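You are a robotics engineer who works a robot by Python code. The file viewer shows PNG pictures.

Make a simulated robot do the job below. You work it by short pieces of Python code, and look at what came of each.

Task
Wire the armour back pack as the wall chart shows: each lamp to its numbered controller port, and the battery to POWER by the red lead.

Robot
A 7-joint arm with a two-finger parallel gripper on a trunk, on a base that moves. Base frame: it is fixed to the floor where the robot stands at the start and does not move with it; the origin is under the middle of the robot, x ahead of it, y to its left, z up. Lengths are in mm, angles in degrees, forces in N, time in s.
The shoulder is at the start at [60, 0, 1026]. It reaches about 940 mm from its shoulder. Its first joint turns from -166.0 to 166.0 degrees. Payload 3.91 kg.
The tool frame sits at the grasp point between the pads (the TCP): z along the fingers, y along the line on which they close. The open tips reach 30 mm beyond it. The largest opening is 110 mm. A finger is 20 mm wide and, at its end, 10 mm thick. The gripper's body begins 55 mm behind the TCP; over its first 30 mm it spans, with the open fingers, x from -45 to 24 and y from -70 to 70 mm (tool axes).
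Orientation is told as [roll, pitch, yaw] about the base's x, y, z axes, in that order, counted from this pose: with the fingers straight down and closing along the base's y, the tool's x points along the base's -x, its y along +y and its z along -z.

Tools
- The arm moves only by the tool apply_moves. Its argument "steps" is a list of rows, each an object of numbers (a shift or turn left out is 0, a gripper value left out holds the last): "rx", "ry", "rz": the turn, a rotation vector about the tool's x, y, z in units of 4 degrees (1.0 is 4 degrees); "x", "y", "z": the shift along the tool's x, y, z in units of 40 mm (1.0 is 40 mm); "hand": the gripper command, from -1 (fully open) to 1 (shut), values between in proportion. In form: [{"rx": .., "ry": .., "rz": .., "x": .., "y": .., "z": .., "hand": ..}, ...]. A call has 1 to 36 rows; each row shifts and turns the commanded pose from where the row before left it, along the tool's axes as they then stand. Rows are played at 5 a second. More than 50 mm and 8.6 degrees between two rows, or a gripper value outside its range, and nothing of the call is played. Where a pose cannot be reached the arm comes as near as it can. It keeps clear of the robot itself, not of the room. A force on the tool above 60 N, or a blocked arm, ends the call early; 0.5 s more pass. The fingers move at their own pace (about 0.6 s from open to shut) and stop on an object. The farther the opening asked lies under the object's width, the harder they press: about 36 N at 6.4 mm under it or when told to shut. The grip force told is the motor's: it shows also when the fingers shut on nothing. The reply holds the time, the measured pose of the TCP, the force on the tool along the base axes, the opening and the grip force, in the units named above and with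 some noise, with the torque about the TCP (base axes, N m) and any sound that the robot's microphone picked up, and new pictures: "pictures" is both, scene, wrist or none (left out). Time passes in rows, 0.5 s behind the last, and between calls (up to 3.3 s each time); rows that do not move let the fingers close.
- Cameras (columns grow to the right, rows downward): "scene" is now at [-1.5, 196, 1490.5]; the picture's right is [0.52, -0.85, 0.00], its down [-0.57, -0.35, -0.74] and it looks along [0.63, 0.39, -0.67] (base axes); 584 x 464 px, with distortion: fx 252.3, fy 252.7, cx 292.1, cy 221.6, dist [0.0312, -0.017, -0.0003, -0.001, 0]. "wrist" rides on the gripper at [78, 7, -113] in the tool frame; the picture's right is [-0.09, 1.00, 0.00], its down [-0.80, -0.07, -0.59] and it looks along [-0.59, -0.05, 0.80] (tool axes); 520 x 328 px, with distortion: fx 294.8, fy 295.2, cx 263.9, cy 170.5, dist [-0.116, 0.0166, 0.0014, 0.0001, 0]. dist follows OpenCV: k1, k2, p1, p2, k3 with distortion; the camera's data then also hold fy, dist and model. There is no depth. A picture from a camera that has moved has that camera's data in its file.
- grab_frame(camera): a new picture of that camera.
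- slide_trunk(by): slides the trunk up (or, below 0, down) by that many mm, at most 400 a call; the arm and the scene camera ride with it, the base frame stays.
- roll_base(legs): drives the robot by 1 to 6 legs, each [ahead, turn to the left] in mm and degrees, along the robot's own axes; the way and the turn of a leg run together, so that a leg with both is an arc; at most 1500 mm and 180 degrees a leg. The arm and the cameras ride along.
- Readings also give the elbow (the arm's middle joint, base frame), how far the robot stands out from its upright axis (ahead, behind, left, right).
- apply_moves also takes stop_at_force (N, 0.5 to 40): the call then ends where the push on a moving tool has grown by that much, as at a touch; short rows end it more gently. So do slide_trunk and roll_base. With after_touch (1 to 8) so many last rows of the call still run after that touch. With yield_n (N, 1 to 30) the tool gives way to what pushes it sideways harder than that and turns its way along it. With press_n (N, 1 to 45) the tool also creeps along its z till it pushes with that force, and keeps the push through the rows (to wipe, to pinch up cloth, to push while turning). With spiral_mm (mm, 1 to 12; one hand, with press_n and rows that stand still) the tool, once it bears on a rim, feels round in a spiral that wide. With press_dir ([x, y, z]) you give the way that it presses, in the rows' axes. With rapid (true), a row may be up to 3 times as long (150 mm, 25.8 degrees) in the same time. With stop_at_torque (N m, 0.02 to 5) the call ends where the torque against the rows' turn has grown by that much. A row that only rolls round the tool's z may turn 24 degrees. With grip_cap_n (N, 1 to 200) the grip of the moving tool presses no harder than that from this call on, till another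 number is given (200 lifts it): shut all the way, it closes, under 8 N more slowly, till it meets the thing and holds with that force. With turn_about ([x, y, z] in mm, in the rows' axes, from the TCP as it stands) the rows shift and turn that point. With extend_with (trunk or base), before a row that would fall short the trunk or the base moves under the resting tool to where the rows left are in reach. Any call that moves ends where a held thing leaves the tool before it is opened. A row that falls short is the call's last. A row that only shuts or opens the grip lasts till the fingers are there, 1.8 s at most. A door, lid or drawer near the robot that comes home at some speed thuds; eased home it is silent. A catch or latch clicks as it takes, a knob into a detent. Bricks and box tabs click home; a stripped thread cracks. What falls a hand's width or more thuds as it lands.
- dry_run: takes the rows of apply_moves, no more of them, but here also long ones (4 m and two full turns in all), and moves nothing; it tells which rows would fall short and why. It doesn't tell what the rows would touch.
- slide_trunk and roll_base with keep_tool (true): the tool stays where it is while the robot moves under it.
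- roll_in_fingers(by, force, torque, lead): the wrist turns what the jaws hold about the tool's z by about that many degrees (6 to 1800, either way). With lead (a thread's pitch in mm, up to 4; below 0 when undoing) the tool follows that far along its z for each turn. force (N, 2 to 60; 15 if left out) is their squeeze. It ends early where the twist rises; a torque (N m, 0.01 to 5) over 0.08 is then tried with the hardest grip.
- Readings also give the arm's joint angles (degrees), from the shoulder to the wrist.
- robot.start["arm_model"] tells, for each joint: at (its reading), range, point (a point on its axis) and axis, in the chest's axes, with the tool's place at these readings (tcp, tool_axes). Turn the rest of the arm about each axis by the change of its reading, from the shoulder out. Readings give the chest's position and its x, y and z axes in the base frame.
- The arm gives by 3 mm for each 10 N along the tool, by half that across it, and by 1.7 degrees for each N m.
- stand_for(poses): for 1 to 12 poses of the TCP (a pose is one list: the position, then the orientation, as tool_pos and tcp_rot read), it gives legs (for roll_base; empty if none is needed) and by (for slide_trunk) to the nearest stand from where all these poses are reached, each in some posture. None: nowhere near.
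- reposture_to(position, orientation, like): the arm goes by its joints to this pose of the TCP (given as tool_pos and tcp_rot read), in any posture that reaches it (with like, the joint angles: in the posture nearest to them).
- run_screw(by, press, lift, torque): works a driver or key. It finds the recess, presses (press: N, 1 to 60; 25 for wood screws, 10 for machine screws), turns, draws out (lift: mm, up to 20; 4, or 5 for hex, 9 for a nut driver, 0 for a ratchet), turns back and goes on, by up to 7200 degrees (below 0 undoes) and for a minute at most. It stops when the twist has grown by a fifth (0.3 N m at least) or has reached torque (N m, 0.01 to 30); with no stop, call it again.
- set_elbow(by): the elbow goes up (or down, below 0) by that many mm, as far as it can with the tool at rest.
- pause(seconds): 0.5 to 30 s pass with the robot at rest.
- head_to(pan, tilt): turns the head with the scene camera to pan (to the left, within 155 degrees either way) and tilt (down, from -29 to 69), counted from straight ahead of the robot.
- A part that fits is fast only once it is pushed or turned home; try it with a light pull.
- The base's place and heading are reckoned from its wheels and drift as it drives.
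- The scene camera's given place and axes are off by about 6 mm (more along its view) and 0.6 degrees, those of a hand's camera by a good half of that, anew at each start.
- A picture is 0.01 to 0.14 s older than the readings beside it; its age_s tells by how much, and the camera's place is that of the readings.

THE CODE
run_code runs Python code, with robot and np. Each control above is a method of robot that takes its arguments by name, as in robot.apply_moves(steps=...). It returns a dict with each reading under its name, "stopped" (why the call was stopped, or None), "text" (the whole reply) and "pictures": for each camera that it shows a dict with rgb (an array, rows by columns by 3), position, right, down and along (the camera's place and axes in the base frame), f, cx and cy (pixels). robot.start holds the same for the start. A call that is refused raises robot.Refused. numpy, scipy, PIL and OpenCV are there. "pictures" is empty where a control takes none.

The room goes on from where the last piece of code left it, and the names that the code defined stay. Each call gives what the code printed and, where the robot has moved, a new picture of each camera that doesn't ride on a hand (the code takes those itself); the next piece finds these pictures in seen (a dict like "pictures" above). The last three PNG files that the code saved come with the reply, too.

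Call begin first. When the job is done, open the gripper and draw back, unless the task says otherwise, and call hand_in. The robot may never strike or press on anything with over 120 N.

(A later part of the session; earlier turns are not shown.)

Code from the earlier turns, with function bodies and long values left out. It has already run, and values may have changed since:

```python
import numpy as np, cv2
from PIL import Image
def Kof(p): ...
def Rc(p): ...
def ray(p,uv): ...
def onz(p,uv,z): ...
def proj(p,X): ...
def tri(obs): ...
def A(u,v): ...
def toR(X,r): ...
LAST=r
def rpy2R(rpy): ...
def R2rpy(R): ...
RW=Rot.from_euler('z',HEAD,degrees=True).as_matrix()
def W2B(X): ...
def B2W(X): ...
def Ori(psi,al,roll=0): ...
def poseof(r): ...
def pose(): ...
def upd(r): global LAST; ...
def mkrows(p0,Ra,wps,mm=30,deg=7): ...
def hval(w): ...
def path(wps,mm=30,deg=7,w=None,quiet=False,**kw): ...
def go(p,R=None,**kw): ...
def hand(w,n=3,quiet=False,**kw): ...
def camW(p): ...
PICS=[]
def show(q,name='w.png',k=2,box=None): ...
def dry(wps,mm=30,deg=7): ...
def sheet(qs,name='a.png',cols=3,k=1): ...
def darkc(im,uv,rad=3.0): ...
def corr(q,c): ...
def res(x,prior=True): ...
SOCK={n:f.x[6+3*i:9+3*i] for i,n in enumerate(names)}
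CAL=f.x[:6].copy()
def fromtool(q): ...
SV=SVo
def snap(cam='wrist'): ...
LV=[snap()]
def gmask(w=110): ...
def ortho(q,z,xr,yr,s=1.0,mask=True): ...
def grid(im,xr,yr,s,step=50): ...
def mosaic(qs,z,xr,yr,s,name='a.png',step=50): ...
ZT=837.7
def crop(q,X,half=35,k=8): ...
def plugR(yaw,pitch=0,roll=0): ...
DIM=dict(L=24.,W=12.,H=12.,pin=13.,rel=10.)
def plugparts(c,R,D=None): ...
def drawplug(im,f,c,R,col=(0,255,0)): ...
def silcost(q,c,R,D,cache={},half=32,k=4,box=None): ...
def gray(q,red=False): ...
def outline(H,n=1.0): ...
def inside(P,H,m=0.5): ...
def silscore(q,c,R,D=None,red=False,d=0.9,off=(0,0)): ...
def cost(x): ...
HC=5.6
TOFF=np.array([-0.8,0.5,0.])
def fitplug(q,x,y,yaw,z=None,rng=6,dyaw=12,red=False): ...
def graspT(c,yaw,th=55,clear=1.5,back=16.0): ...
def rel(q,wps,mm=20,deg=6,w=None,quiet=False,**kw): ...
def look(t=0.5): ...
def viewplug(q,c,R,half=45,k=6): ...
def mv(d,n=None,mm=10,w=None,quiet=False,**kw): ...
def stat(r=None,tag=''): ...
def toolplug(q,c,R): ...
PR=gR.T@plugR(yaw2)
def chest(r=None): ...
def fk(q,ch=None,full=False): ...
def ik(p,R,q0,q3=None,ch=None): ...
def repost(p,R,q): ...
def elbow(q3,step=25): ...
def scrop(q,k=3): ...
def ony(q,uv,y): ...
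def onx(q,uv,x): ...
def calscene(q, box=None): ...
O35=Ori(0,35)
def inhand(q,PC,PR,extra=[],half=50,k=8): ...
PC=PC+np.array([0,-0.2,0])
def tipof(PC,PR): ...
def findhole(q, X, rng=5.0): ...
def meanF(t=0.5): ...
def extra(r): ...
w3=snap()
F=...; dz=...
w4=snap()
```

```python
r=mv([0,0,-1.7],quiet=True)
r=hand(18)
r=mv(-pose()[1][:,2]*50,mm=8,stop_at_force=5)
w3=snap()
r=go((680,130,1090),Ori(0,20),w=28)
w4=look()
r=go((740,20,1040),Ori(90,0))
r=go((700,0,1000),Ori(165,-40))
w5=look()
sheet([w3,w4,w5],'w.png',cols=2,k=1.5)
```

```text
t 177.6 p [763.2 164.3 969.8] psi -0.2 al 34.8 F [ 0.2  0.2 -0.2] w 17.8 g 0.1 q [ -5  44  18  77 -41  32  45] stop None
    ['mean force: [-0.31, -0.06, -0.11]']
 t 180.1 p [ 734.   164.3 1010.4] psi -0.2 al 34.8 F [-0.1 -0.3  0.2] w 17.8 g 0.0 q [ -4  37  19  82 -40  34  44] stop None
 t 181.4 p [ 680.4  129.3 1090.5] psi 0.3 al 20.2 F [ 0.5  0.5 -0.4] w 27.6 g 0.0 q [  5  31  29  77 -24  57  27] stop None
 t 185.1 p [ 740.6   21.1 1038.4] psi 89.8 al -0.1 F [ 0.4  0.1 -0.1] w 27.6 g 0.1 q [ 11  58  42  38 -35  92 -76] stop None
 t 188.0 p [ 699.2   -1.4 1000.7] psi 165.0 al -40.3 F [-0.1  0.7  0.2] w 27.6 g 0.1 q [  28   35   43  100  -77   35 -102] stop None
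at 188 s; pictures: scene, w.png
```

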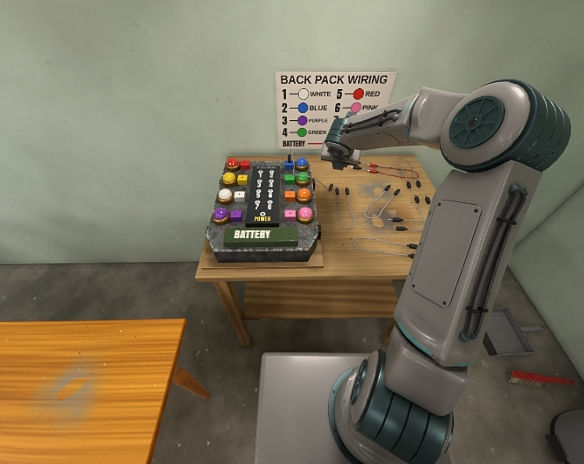

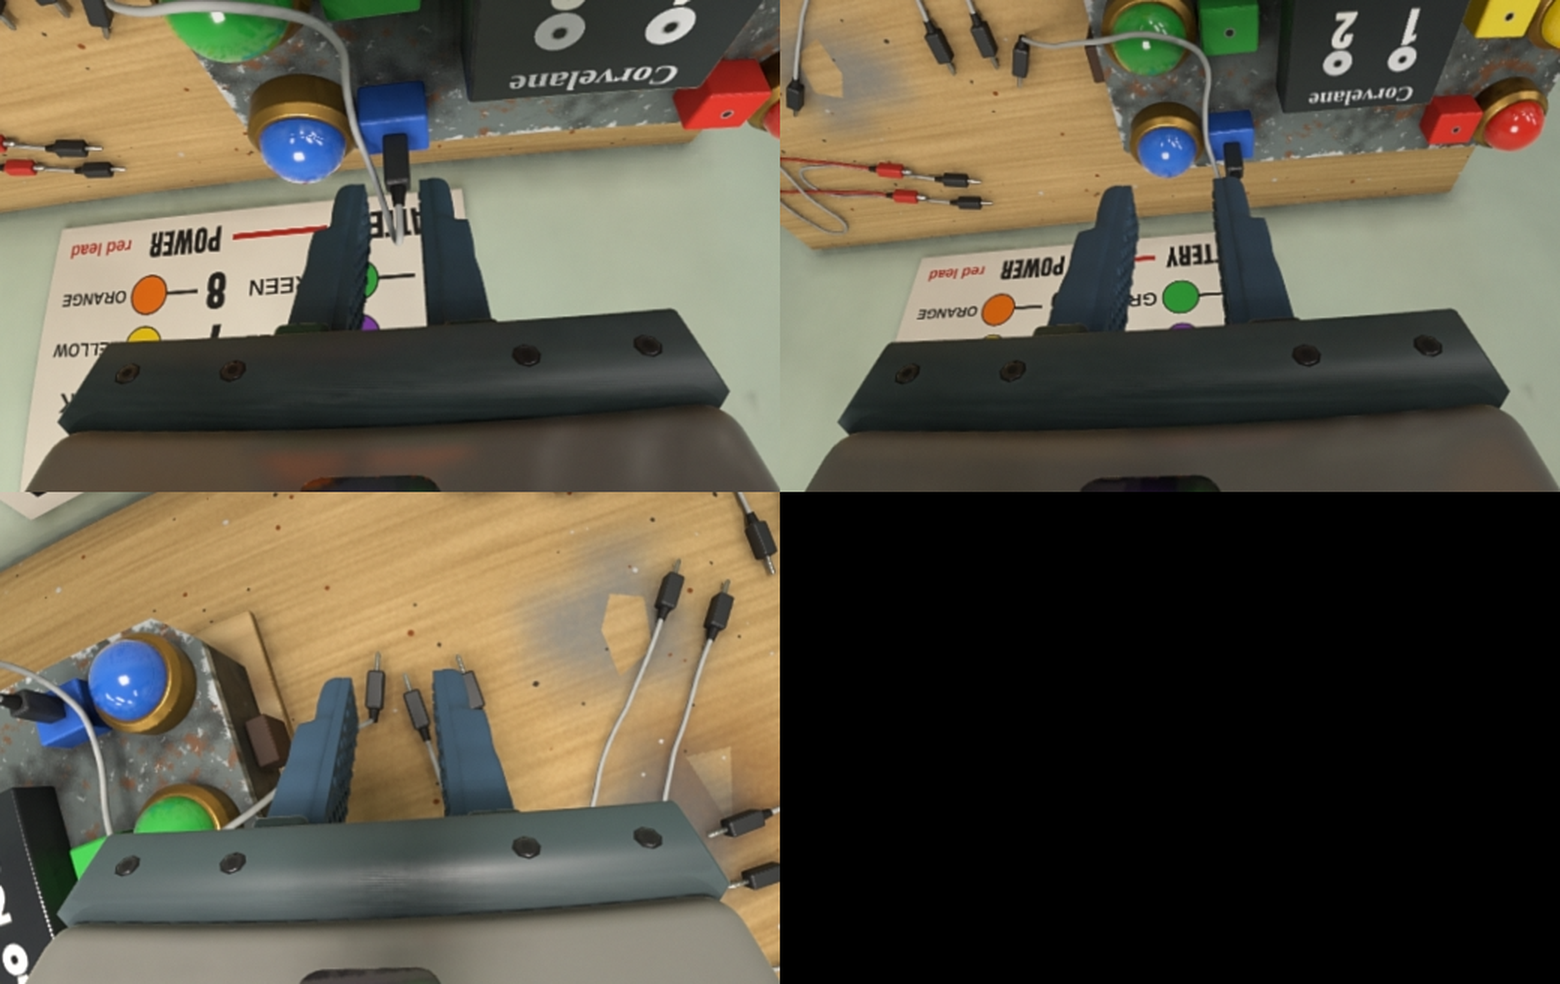

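```python
SVc=[dict(corr(q,CAL),cam='wrist') for q in SV]
def sweep(qs,xr,yr,zs):
    for z in zs:
        o=[ortho(q,z,xr,yr,.5) for q in qs];sc=[]
        hp=[cv2.GaussianBlur(a[0][:,:,1].astype('f'),(0,0),1.5)-cv2.GaussianBlur(a[0][:,:,1].astype('f'),(0,0),8) for a in o]
        for i in range(len(o)):
            for j in range(i):
                m=(o[i][1]>0)&(o[j][1]>0)
                if m.mean()>.9: sc.append(np.corrcoef(hp[i][m],hp[j][m])[0,1])
        print(z,round(np.mean(sc),2),end='; ')
    print()
sweep(SVc,(550,590),(110,175),range(904,926,2))
mosaic(SVc+LV[:3],914,(380,860),(40,440),0.4);
c,yaw,sc=fitplug(w5,757,11,-17,rng=9,dyaw=12);print(c,yaw,sc)
```

```text
904 0.68; 906 0.73; 908 0.76; 910 0.78; 912 0.78; 914 0.76; 916 0.74; 918 0.72; 920 0.69; 922 0.66; 924 0.63; 
[752.77   5.96 843.3 ] -22.698108573286355 53.01999810979194
at 188 s; pictures: a.png
```

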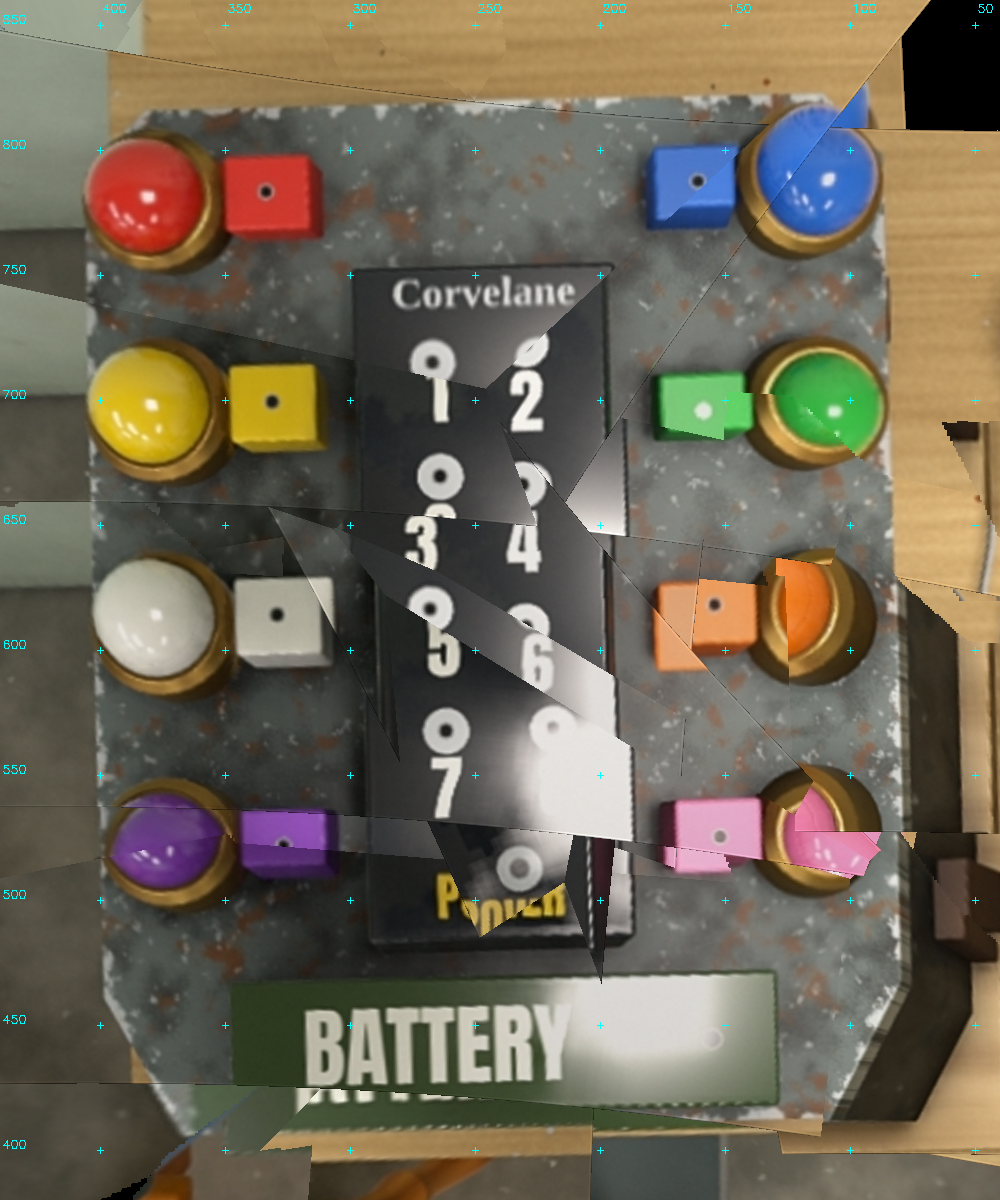

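```python
PCEN=np.array([614.6,242.3]);PA=np.radians(1.35);PRm=np.array([[np.cos(PA),-np.sin(PA)],[np.sin(PA),np.cos(PA)]])
PLUGGED={'blue'}
def boxes():
    B=[((-205,206),(-160,160),912),((-135,-92),(-176,176),905),((92,135),(-176,176),905),((-222,222),(-176,176),843),((-132,137),(-48,48),945),((-196,-145),(-105,105),941.5)]
    for n in('pink','orange','green','blue','purple','white','yellow','red'):
        u,v=PRm.T@(SOCK[n][:2]-PCEN);sg=np.sign(v)
        B.append(((u-16,u+16),(v-17,v+17),937));B.append(((u-26,u+26),(v+sg*43-26,v+sg*43+26),934));B.append(((u-17,u+17),(v+sg*43-17,v+sg*43+17),954))
    for n in PLUGGED:
        u,v=PRm.T@(SOCK[n][:2]-PCEN);B.append(((u-7,u+7),(v-7,v+7),SOCK[n][2]+36))
    return B
def surf(x,y,z,st=6):
    P=np.array(np.meshgrid(*[np.linspace(a,b,int(np.ceil((b-a)/st))+1) for a,b in(x,y,z)])).reshape(3,-1).T
    k=np.zeros(len(P),bool)
    for i,(a,b) in enumerate((x,y,z)): k|=np.isclose(P[:,i],a)|np.isclose(P[:,i],b)
    return P[k]
GP=dict(body=surf((-24,24),(-68,68),(-100,-55)),side=surf((-45,-24),(-45,45),(-100,-55)),flange=surf((-40,40),(-40,40),(-150,-100),8),wrist=surf((-55,55),(-55,55),(-255,-155),10),cam=surf((60,105),(-12,26),(-145,-103),8))
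def clearance(p,R,w=28,fing=True):
    parts=dict(GP)
    if fing: parts['fing']=np.vstack([surf((-10,10),(w/2,w/2+10),(5,30),4),surf((-10,10),(-w/2-10,-w/2),(5,30),4),surf((-10,10),(w/2,w/2+16),(-55,5)),surf((-10,10),(-w/2-16,-w/2),(-55,5))])
    out={};B=boxes()
    for n,P in parts.items():
        X=p+P@R.T;U=(X[:,:2]-PCEN)@PRm;m=min((X[:,2]-ZT).min() if n!='fing' else 99,(985-X[:,0]).min())
        for (a,b),(c,d),h in B:
            dx=np.maximum(a-U[:,0],U[:,0]-b);dy=np.maximum(c-U[:,1],U[:,1]-d);dz=X[:,2]-h
            D=np.stack([dx,dy,dz],1);dist=np.linalg.norm(np.maximum(D,0),axis=1)+np.minimum(D.max(1),0)
            m=min(m,dist.min())
        out[n]=round(float(m),1)
    return out
def graspT(c,yaw,th=55,clear=1.3,back=None):
    if back is None: back=16.0 if th>=45 else 22.6-max(th,0)/45*6.6
    R=Ori(yaw+180,-th);d=plugR(yaw)[:,0]
    low=np.array(c,float)+d*(DIM['L']/2-back);low[2]=c[2]-HC+clear
    if th<0: low[2]+=20*np.sin(np.radians(-th))
    return low-R@(np.array([-10,0,30.])+TOFF),R
for th in(0,15,30,45,55): print(th,clearance(*graspT(c,yaw,th),w=22),ik(*graspT(c,yaw,th),LAST['joint angles']))
print(clearance(*graspT((805,-25,843.3),5,55)))
```

```text
0 {'body': 14.2, 'side': 19.4, 'flange': 50.6, 'wrist': 75.1, 'cam': 110.4, 'fing': 34.7} (array([  18.15,   71.33,   53.71,   49.46,  -51.49,   77.39, -136.66]), np.float64(0.00030893813919828753))
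15 {'body': 5.7, 'side': 7.3, 'flange': 33.5, 'wrist': 52.9, 'cam': 103.4, 'fing': 28.3} (array([  21.43,   61.95,   48.  ,   70.23,  -59.32,   57.77, -122.75]), np.float64(0.00015148875584521004))
30 {'body': -6.0, 'side': -0.6, 'flange': 14.0, 'wrist': 27.4, 'cam': 93.1, 'fing': 20.5} (array([  18.65,   54.07,   38.54,   84.85,  -75.12,   41.97, -101.34]), np.float64(4.576962919196072e-05))
45 {'body': -14.3, 'side': -9.1, 'flange': -1.7, 'wrist': -9.8, 'cam': 74.0, 'fing': 14.0} (array([  17.85,   52.71,   37.09,   95.35, -107.42,   42.41,  -69.58]), np.float64(0.00015889143271487194))
55 {'body': -22.2, 'side': -14.8, 'flange': -15.1, 'wrist': -18.0, 'cam': 60.1, 'fing': 14.0} (array([  20.32,   56.06,   41.44,  100.43, -126.53,   53.02,  -55.81]), np.float64(0.00019919069490249245))
{'body': 31.2, 'side': 22.0, 'flange': 51.9, 'wrist': 67.6, 'cam': 111.2, 'fing': 67.7}
at 188 s; pictures: none, as the robot has not moved
```

```python
def pick(c,yaw,th=55,w=26,red=False,rng=6,z=None,up=30,name='w.png',touch=True,back=None):
    global PC,PR,TH
    c=np.array([c[0],c[1],ZT+HC if z is None else z]);z=c[2]
    gp,gR=graspT(c,yaw,th,back=back);cl=clearance(gp,gR,w);print('clear',cl)
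    assert min(v for k,v in cl.items() if k!='fing')>3
    r=go(gp+[0,0,up],gR,w=w,mm=20,quiet=True);assert not r['stopped']
    qa=look();c,yaw,sc=fitplug(qa,c[0],c[1],yaw,z=z,rng=rng,red=red);print('fit',c,round(yaw,1),round(sc))
    ia=viewplug(qa,c,plugR(yaw),50,4)
    if sc<18: sheet([ia],name,cols=1);raise Exception('bad fit')
    gp,gR=graspT(c,yaw,th,back=back)
    r=rel(qa,[(gp+[0,0,14],gR)],mm=8,quiet=True);assert not r['stopped']
    qb=look();c,yaw2,sc=fitplug(qb,c[0],c[1],yaw,z=z,rng=3,dyaw=0,red=red);print('fit',c,round(yaw2,1),round(sc))
    ib=viewplug(qb,c,plugR(yaw2),50,4)
    gp,gR=graspT(c,yaw,th,back=back);d=gp-qb['T'][0]
    r=mv([d[0],d[1],0],quiet=True)
    r=mv([0,0,d[2]+2],mm=3,stop_at_force=4,quiet=True)
    if r['stopped']:
        print('early touch',pose()[0]-gp);sheet([ia,ib,viewplug(snap(),c,plugR(yaw),50,4)],name,cols=3);raise Exception('early touch')
    if touch:
        r=upd(robot.apply_moves(steps=[dict(zip('xyz',map(float,pose()[1].T@np.array([0,0,-1.])/40)))]*7,stop_at_force=3))
        print('touch',bool(r['stopped']),pose()[0]-gp)
        mv([0,0,1.0],quiet=True)
    else: mv([0,0,-2],quiet=True)
    qc=snap()
    r=hand(0,n=4)
    PC=gR.T@(c-gp);PC[1]=0.3;PR=gR.T@plugR(yaw);TH=th
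    r=mv([0,0,12],mm=6,quiet=True);qd=look()
    sheet([ia,ib,viewplug(qc,*toolplug(qc,PC,PR),50,4),viewplug(qd,*toolplug(qd,PC,PR),50,4)],name,cols=4)
    return qd
r=go((745,10,990),Ori(160,-5))
qd=pick(c,yaw,th=3,w=22)
```

```text
t 190.1 p [744.2  11.1 989.2] psi 160.2 al -5.1 F [-1.8 -0.6  0.6] w 27.6 g 0.1 q [  19   59   52   53  -46   80 -140] stop None
clear {'body': 12.7, 'side': 17.3, 'flange': 46.2, 'wrist': 71.0, 'cam': 109.2, 'fing': 33.4}
fit [750.95   7.06 843.3 ] -22.4 20
fit [750.31   6.73 843.3 ] -22.3 12
 t 195.2 p [750.2   7.3 883.4] psi 157.5 al -2.7 F [ 0.5 -0.9  1.4] w 22.1 g 0.0 q [  19   67   50   55  -49   73 -136] stop stopped in row 4: the force on the tool changed by as much as was asked; the commanded pose now lies on the row's line, as far along as the tool got
early touch [ 0.04 -0.07 13.88]
Traceback (most recent call last):
  File "code41", line 32, in <module>
    qd=pick(c,yaw,th=3,w=22)
  File "code41", line 19, in pick
    print('early touch',pose()[0]-gp);sheet([ia,ib,viewplug(snap(),c,plugR(yaw),50,4)],name,cols=3);raise Exception('early touch')
                                                                                                    ^^^^^^^^^^^^^^^^^^^^^^^^^^^^^^
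Exception: early touch
at 195 s; pictures: scene, w.png
```

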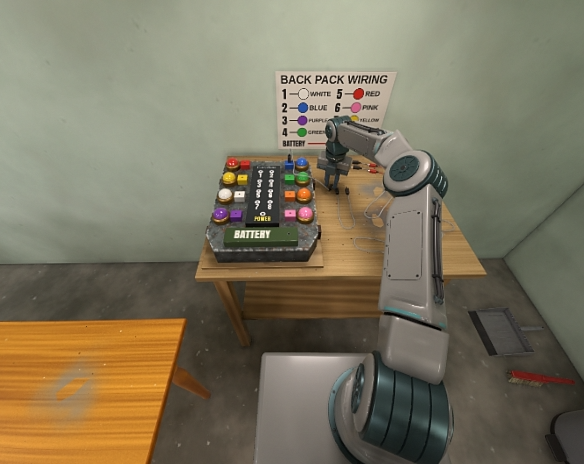

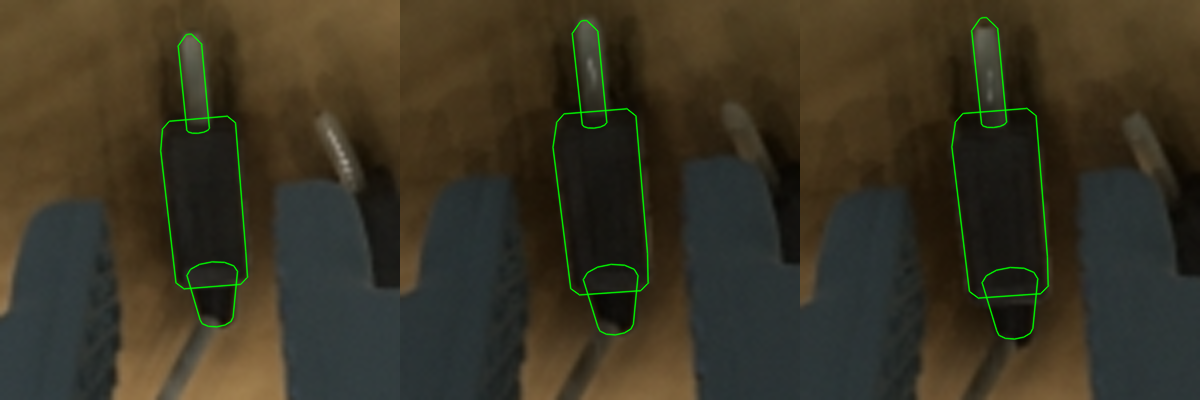

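```python
print(meanF(1),LAST['text'])
q=snap();s2=snap('scene')
def bright(a,g=0.6): return (255*(a/255.)**g).astype(np.uint8)
show(bright(q['rgb']),'w.png',2.5)
Image.fromarray(cv2.resize(s2['rgb'][100:230,260:420],None,fx=7,fy=7,interpolation=cv2.INTER_CUBIC)).save('a.png')
print(clearance(*q['T'],w=22))
```

```text
[-0.16 -0.07  0.7 ] time: 196.2
tool_pos: [542.2, 552.2, 883.4]
tcp_rot: [-0.4, 2.8, 175.2]
force: [-0.4, 0.2, 0.6]
mean force: [-0.13, -0.11, 0.7]
torque: [0.01, 0.03, 0.01]
gripper_width: 22.1
grip_force: 0.0
joint angles: [19.0, 66.9, 50.0, 55.0, -48.6, 72.7, -135.6]
elbow: [247.7, 352.4, 1152.4]
trunk travel left (down, up): [-471.0, 139.0]
robot x, y, heading: [-170.7, 318.2, 17.7]
stands out: [839.0, 258.0, 258.0, 258.0]
chest position: [-169.0, 315.2, 1026.7]
chest axes: [[0.9531, 0.3025, -0.0001], [-0.3025, 0.9531, 0.0], [0.0, 0.0001, 1.0]]
head pan, tilt: [0.0, 48.1]
{'body': 17.7, 'side': 27.4, 'flange': 50.1, 'wrist': 83.6, 'cam': 113.5, 'fing': 32.2}
at 196 s; pictures: scene, w.png, a.png
```

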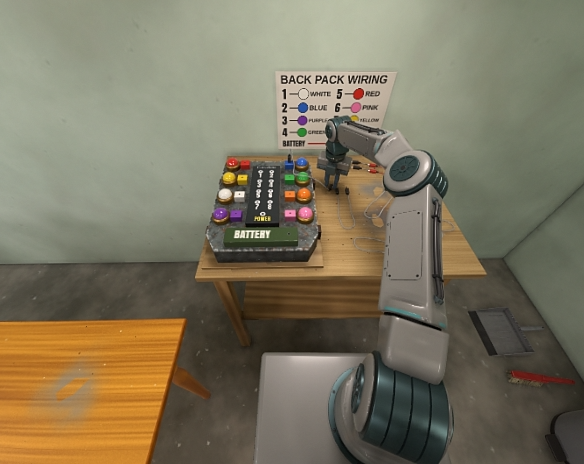

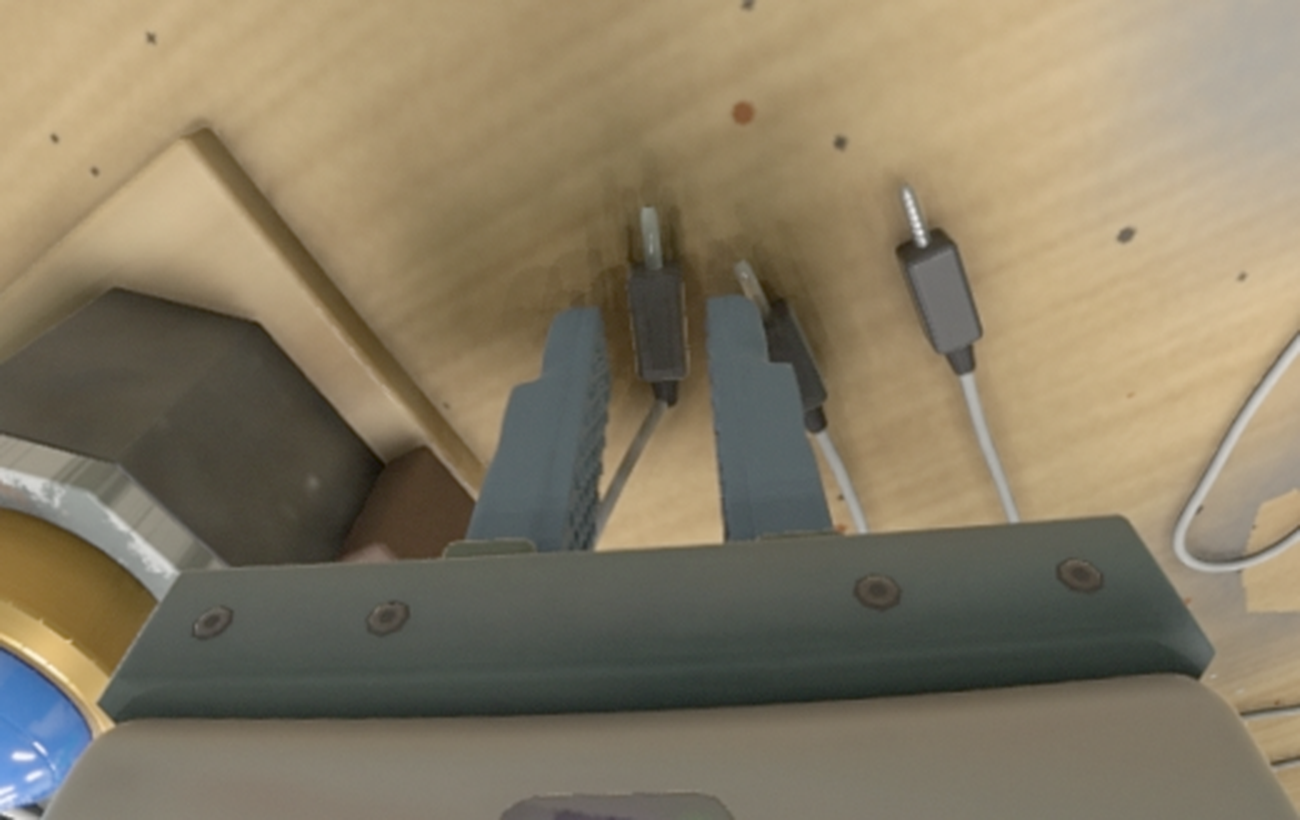

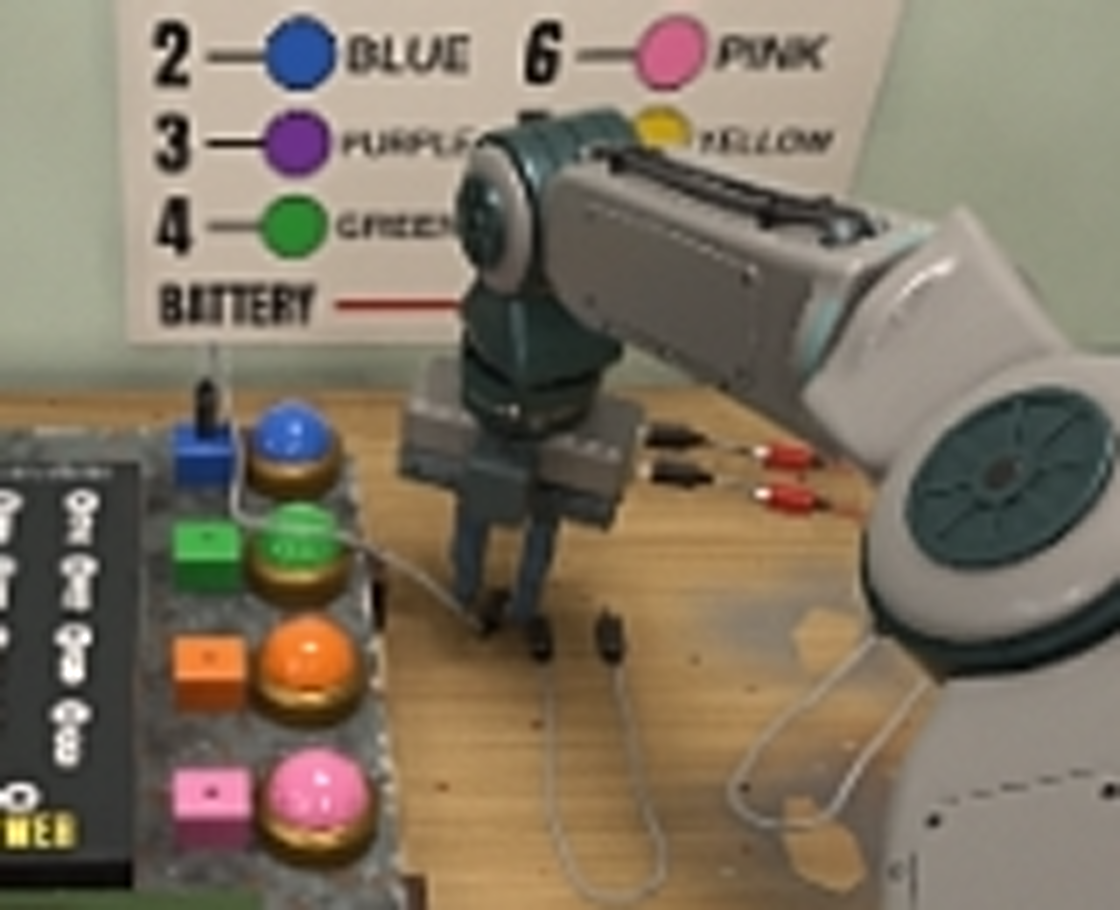

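```python
def gray(q,red=False):
    key='h1' if red else 'h0'
    if key not in q:
        a=q['rgb'].astype('f');g=a[:,:,1] if red else a.max(2)
        q[key]=70*np.log(np.minimum(g,135)+8)
    return q[key]
r=mv([0,0,25],quiet=True)
cB,yB=np.array([750.5,6.9]),-22.4
cA,yA,sc=fitplug(w5,733,-14,0,rng=6,dyaw=6);print(cA,yA,sc)
qd=pick(cA,yA,th=3,w=19,back=33)
```

```text
[730.82 -16.16 843.3 ] -0.5112612302350344 41.05743025474422
clear {'body': 25.0, 'side': 46.3, 'flange': 76.7, 'wrist': 93.3, 'cam': 104.0, 'fing': 58.5}
fit [729.14 -14.4  843.3 ] 0.4 24
fit [730.33 -16.12 843.3 ] -0.2 24
touch True [-2.58 -0.63  1.68]
 t 204.8 p [718.  -15.8 871.5] psi -179.5 al -3.0 F [-0.5 -0.5  0.2] w 11.0 g 35.7 q [  26   64   53   68  -51   67 -155] stop None
    ['mean force: [0.16, -0.01, 0.26]']
at 206 s; pictures: scene, w.png
```

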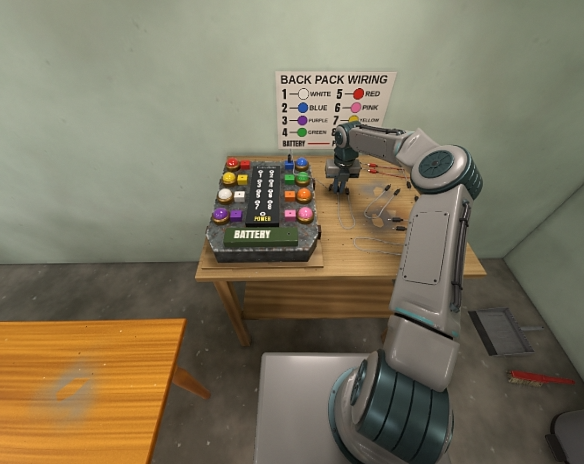

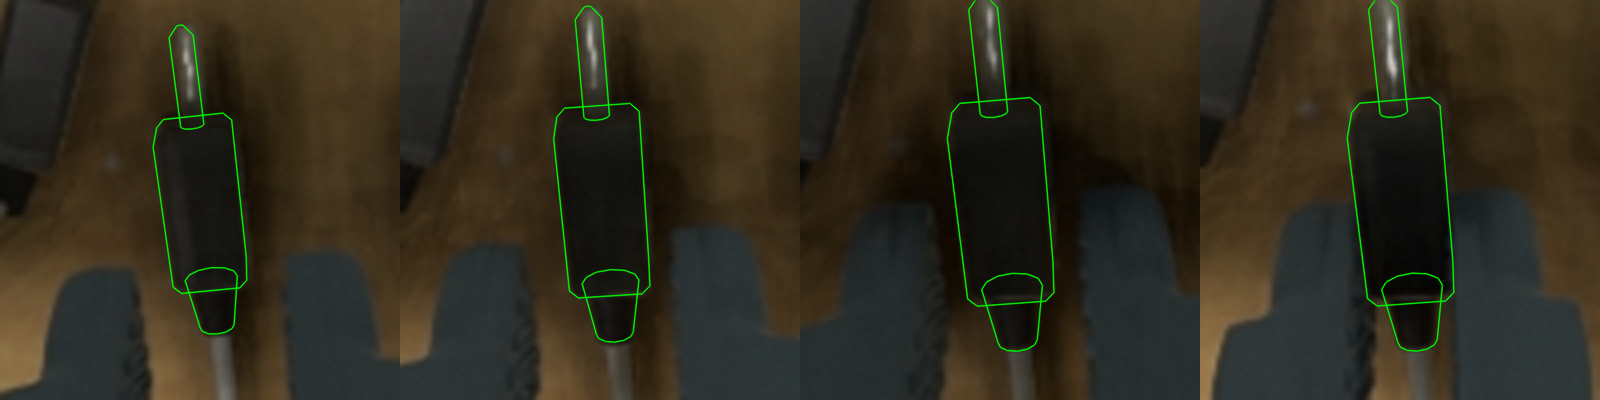

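```python
def putdown(c,yaw,z=None,w=19,up=25,via=None):
    z=ZT+HC if z is None else z
    R=plugR(yaw)@PR.T;p=np.array([c[0],c[1],z])-R@PC
    r=path((via or [])+[(p+[0,0,12],R)],mm=12,quiet=True);assert not r['stopped']
    r=mv([0,0,-18],mm=1.5,stop_at_force=3,quiet=True);print('down',bool(r['stopped']),pose()[0]-p)
    mv([0,0,0.7],quiet=True);hand(w,quiet=True)
    if up: mv([0,0,up],mm=8,quiet=True)
putdown((675,-18),0)
qd=pick(cB,yB,th=3,w=22)
```

```text
t 209.9 p [665.6 -17.4 872. ] psi -179.9 al -2.7 F [ 0.4 -0.4  0.4] w 11.0 g 35.3 q [  32   58   53   83  -50   61 -150] stop stopped in row 10: the force on the tool changed by as much as was asked; the commanded pose now lies on the row's line, as far along as the tool got
down True [1.81 0.31 2.48]
clear {'body': 12.2, 'side': 17.2, 'flange': 45.0, 'wrist': 70.8, 'cam': 108.0, 'fing': 32.4}
fit [750.96   7.04 843.3 ] -22.7 28
fit [750.44   7.74 843.3 ] -22.8 22
touch True [-0.35 -1.21  1.38]
 t 220.6 p [750.    5.3 871.6] psi 157.4 al -2.4 F [ 0.6 -0.6  0.3] w 11.1 g 36.2 q [  18   67   46   55  -46   71 -136] stop None
    ['mean force: [0.09, -0.22, 0.11]']
at 222 s; pictures: scene, w.png
```

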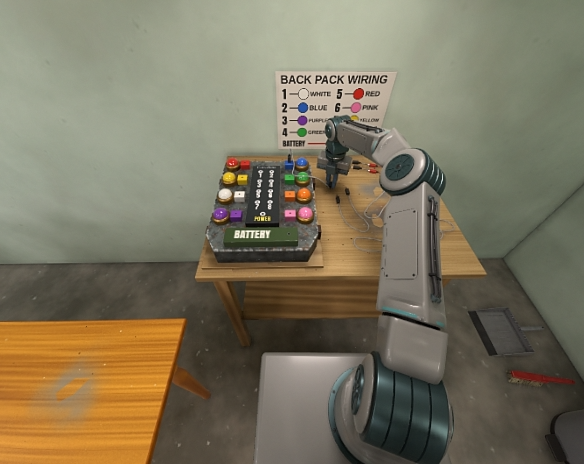

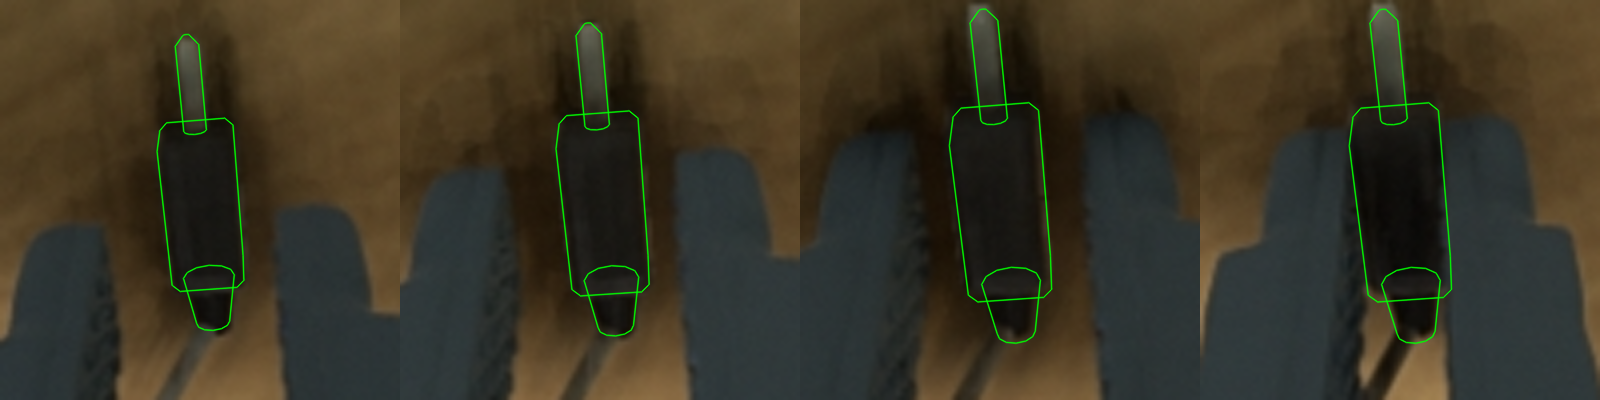

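```python
print(clearance(*graspT((778,-4,843.3),12,55)))
putdown((778,-4),12,up=40)
r=go(*[a+b for a,b in zip(graspT((778,-4,843.3),12,30),(np.array([0,0,60]),0))],quiet=True)
qd=pick((778,-4),12,th=55,w=24)
```

```text
{'body': 18.5, 'side': 22.0, 'flange': 51.9, 'wrist': 68.0, 'cam': 101.7, 'fing': 46.6}
 t 226.0 p [776.9  -4.8 871.6] psi -168.2 al -3.2 F [-0.4  0.1  0.2] w 11.1 g 35.5 q [  19   78   67   42  -65   81 -172] stop stopped in row 10: the force on the tool changed by as much as was asked; the commanded pose now lies on the row's line, as far along as the tool got
down True [-0.69 -1.06  2.08]
clear {'body': 18.5, 'side': 22.0, 'flange': 51.9, 'wrist': 68.0, 'cam': 101.7, 'fing': 48.6}
fit [781.25  -0.06 843.3 ] 4.4 42
fit [780.84  -0.66 843.3 ] 3.9 43
touch True [-1.28 -1.    0.65]
 t 238.1 p [758.1  -2.6 866.1] psi -175.5 al -54.5 F [ 0.8 -0.7  0.4] w 11.0 g 35.8 q [  46   79   73   99 -139   43 -101] stop None
    ['mean force: [-0.13, 0.21, -0.06]']
at 239 s; pictures: scene, w.png
```

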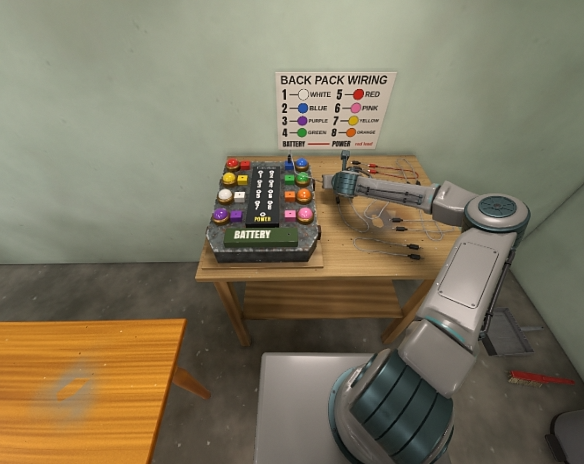

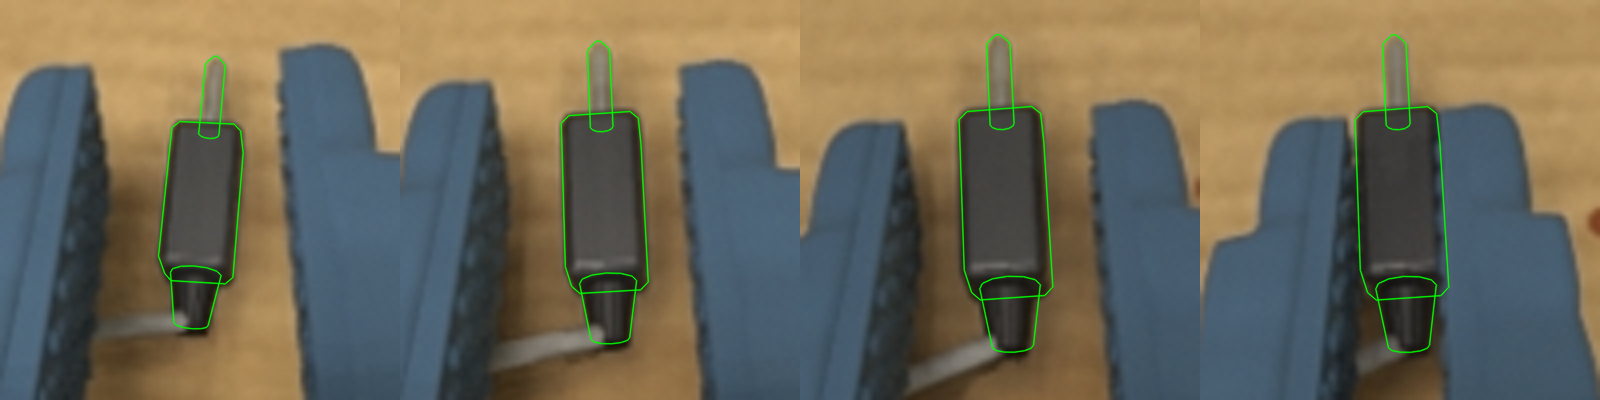

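```python
r=go((730,20,1000),Ori(175,-45),mm=15)
elbow(25,step=16)
wp=[((710,60,1070),Ori(120,-15)),((710,100,1100),Ori(70,15)),((730,130,1100),Ori(25,32)),((760,160,1100),O35)]
print(dry(wp))
r=path(wp,mm=15,deg=6)
s1=snap('scene');w1=snap()
tgt=SOCK['p2']+[0,0,12]-O35@tipof(PC,PR)
r=path([((820,190,1060),O35),((800,215,1025),O35),(tgt+[0,0,15],O35),(tgt,O35)],mm=12)
w2=look();s2=snap('scene')
sheet([scrop(s1),scrop(s2)],cols=2);sheet([w1,w2],'w.png',cols=2,k=1.5)
```

```text
t 241.6 p [727.7  19.6 999. ] psi 174.6 al -45.4 F [ 0.3 -0.1 -0.5] w 11.0 g 36.0 q [  43   63   81   98 -107   57 -108] stop None
 t 245.6 p [728.4  19.4 997.3] psi 174.4 al -45.5 F [-0.2  0.4  0.2] w 11.0 g 36.0 q [  14   33   24   98  -77   18 -105] stop None
every row is in reach
 t 252.9 p [ 758.8  160.6 1102.5] psi 0.3 al 34.9 F [ 0.3  0.1 -0.4] w 11.0 g 35.7 q [-13  36   4  67 -16  44  24] stop None
 t 257.9 p [ 693.9  224.8 1002.9] psi 0.1 al 34.9 F [-0.4  0.2 -0.1] w 11.0 g 36.3 q [-26  34  -4  87 -24  28  42] stop None
at 258 s; pictures: scene, a.png, w.png
```

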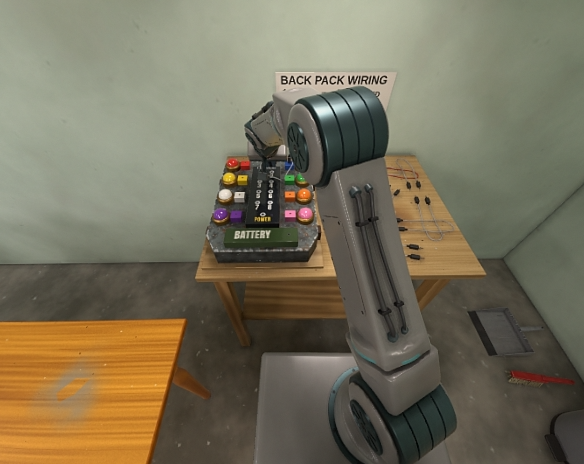

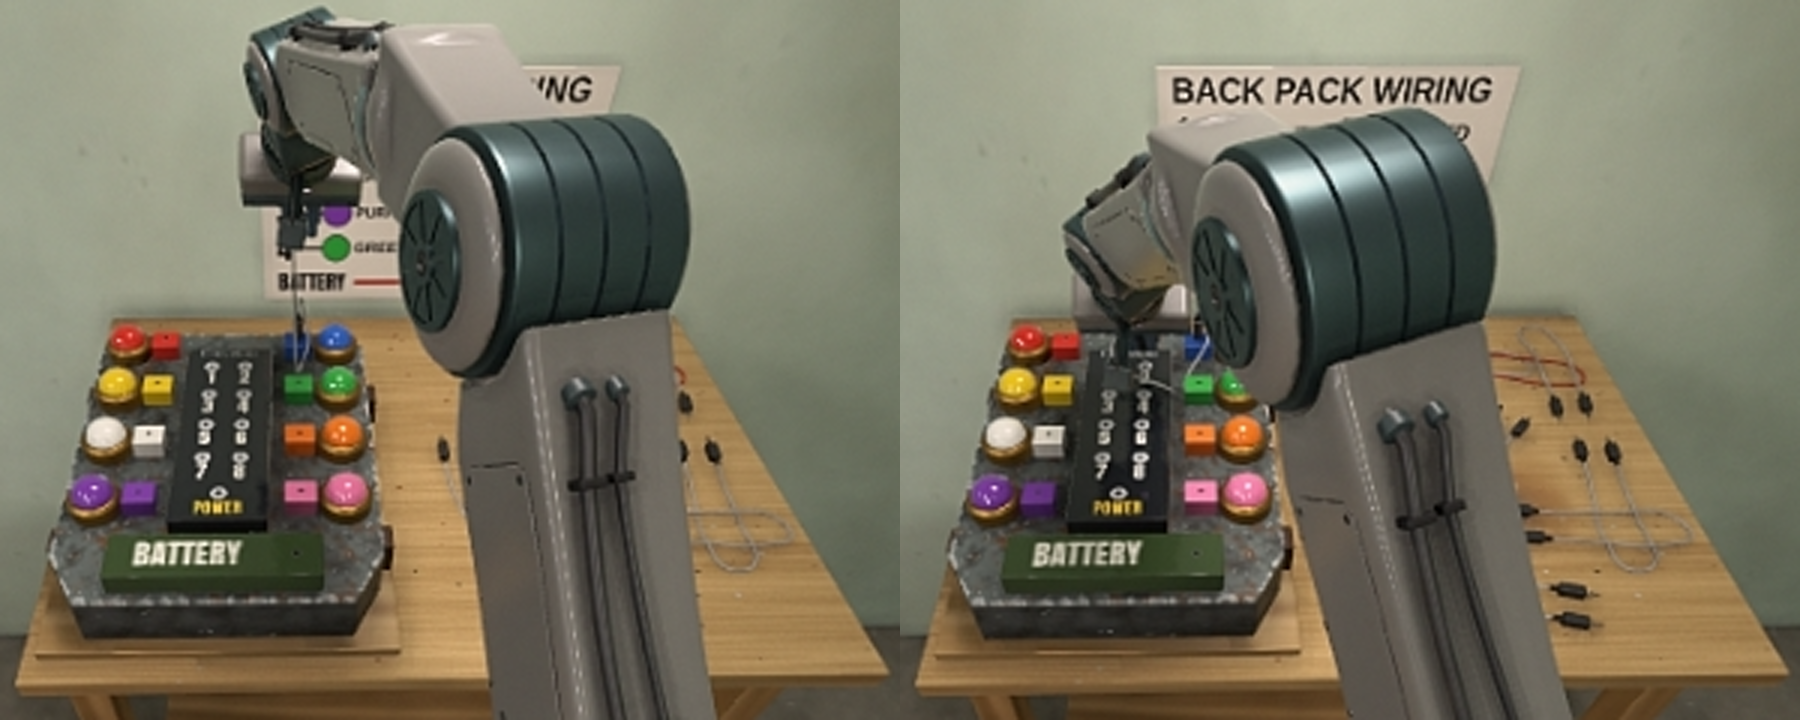

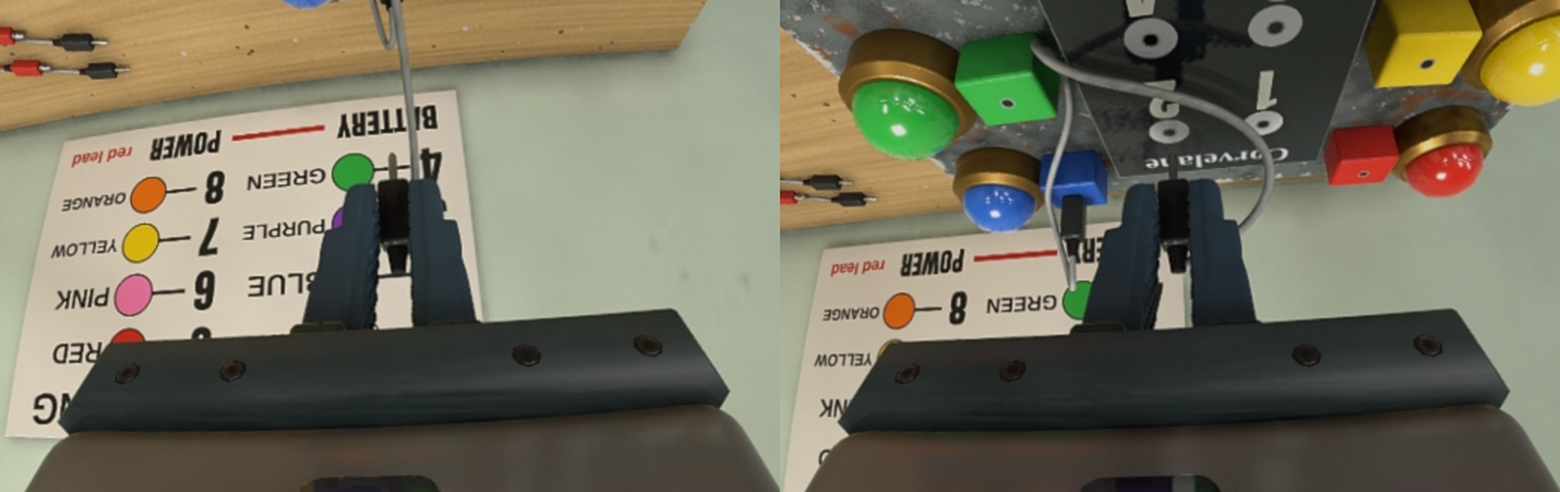

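```python
for q in PICS:
    if q['cam']=='wrist' and abs(q['tool'][0][2]-1231)<3: qch=q
print(tri([(qch,(440/2,153/2)),(w1,(148/1.5,194/1.5))]),tri([(qch,(439/2,253/2)),(w1,(133/1.5,295/1.5))]),tri([(qch,(668/2,131/2)),(w1,(352/1.5,173/1.5))]))
wp=[((740,210,1150),O35),((790,200,1270),Ori(0,55)),((870,220,1235),Ori(0,70)),((905,250,1150),Ori(0,72)),((905,250,1050),Ori(0,65)),((860,235,1030),Ori(0,50)),((780,225,1030),O35)]
print(dry(wp))
for p_,R_ in wp: print(np.linalg.norm(p_+R_@(PC-PR[:,0]*21)-SOCK['blue']-[0,0,34]).round(),clearance(np.array(p_),R_,11))
```

```text
(array([983.66, -87.52, 945.61]), [0.27889409031718687, 0.33053024049991364]) (array([ 982.82,  -86.93, 1046.95]), [0.3579571165261132, 0.42911787033196813]) (array([979.8 , 115.68, 945.43]), [0.5354806633373397, 0.6650001444445123])
every row is in reach
185.0 {'body': 225.8, 'side': 239.7, 'flange': 258.0, 'wrist': 288.9, 'cam': 228.9, 'fing': 99.0}
309.0 {'body': 226.3, 'side': 214.2, 'flange': 254.0, 'wrist': 290.4, 'cam': 294.1, 'fing': 99.0}
301.0 {'body': 158.5, 'side': 151.3, 'flange': 195.3, 'wrist': 241.8, 'cam': 205.6, 'fing': 83.4}
253.0 {'body': 124.9, 'side': 118.4, 'flange': 162.7, 'wrist': 177.8, 'cam': 127.4, 'fing': 48.4}
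188.0 {'body': 95.8, 'side': 110.8, 'flange': 91.7, 'wrist': 101.4, 'cam': 55.6, 'fing': 48.6}
137.0 {'body': 75.7, 'side': 121.0, 'flange': 95.3, 'wrist': 134.2, 'cam': 70.8, 'fing': 89.5}
86.0 {'body': 100.0, 'side': 116.7, 'flange': 143.2, 'wrist': 175.5, 'cam': 109.1, 'fing': 45.4}
at 258 s; pictures: scene
```

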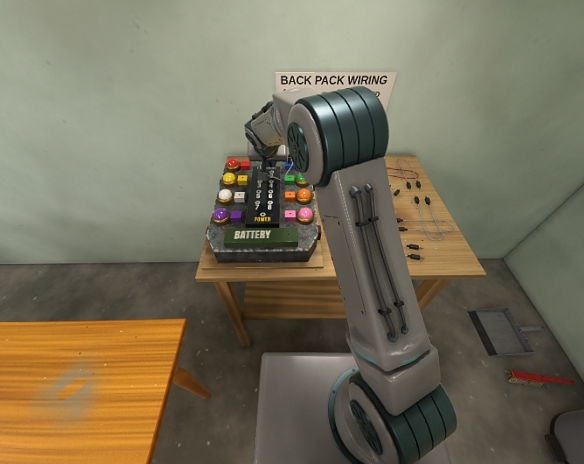

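```python
r=path([((720,215,1100),O35),((760,200,1200),Ori(0,45))],mm=15)
r=path([((790,200,1270),Ori(0,55))],mm=10,stop_at_force=3.5)
s1=snap('scene')
r=path([((870,220,1235),Ori(0,70)),((897,250,1150),Ori(0,72)),((897,250,1050),Ori(0,65))],mm=12)
s2=snap('scene');w1=snap()
r=path([((860,235,1030),Ori(0,50)),((780,225,1030),O35),(tgt+[0,0,15],O35),(tgt,O35)],mm=12)
w2=look();s3=snap('scene')
def pcrop(q,k=4): return cv2.resize(q['rgb'][70:250,200:340],None,fx=k,fy=k,interpolation=cv2.INTER_CUBIC)
sheet([pcrop(s1),pcrop(s2),pcrop(s3)],cols=3);sheet([w1,w2],'w.png',cols=2,k=1.5)
```

```text
t 261.8 p [ 758.5  199.7 1201.6] psi 0.2 al 44.8 F [-0.3  0.5 -0.4] w 11.0 g 36.0 q [-20  33   0  60 -20  46  28] stop None
 t 265.4 p [ 790.8  199.8 1269.7] psi -0.4 al 55.2 F [ 0.1 -1.  -0.5] w 11.0 g 36.5 q [-20  36  -1  48 -22  44  29] stop None
 t 270.8 p [ 897.3  250.4 1049.7] psi 0.3 al 64.8 F [-0.1 -0.4 -0.5] w 11.0 g 35.6 q [-27  61 -18  43 -30  19  51] stop None
 t 275.4 p [ 692.5  226.5 1005.1] psi 0.1 al 34.9 F [ 0.8  0.4 -0.9] w 11.0 g 36.0 q [-25  34  -2  87 -26  29  43] stop None
at 276 s; pictures: scene, a.png, w.png
```

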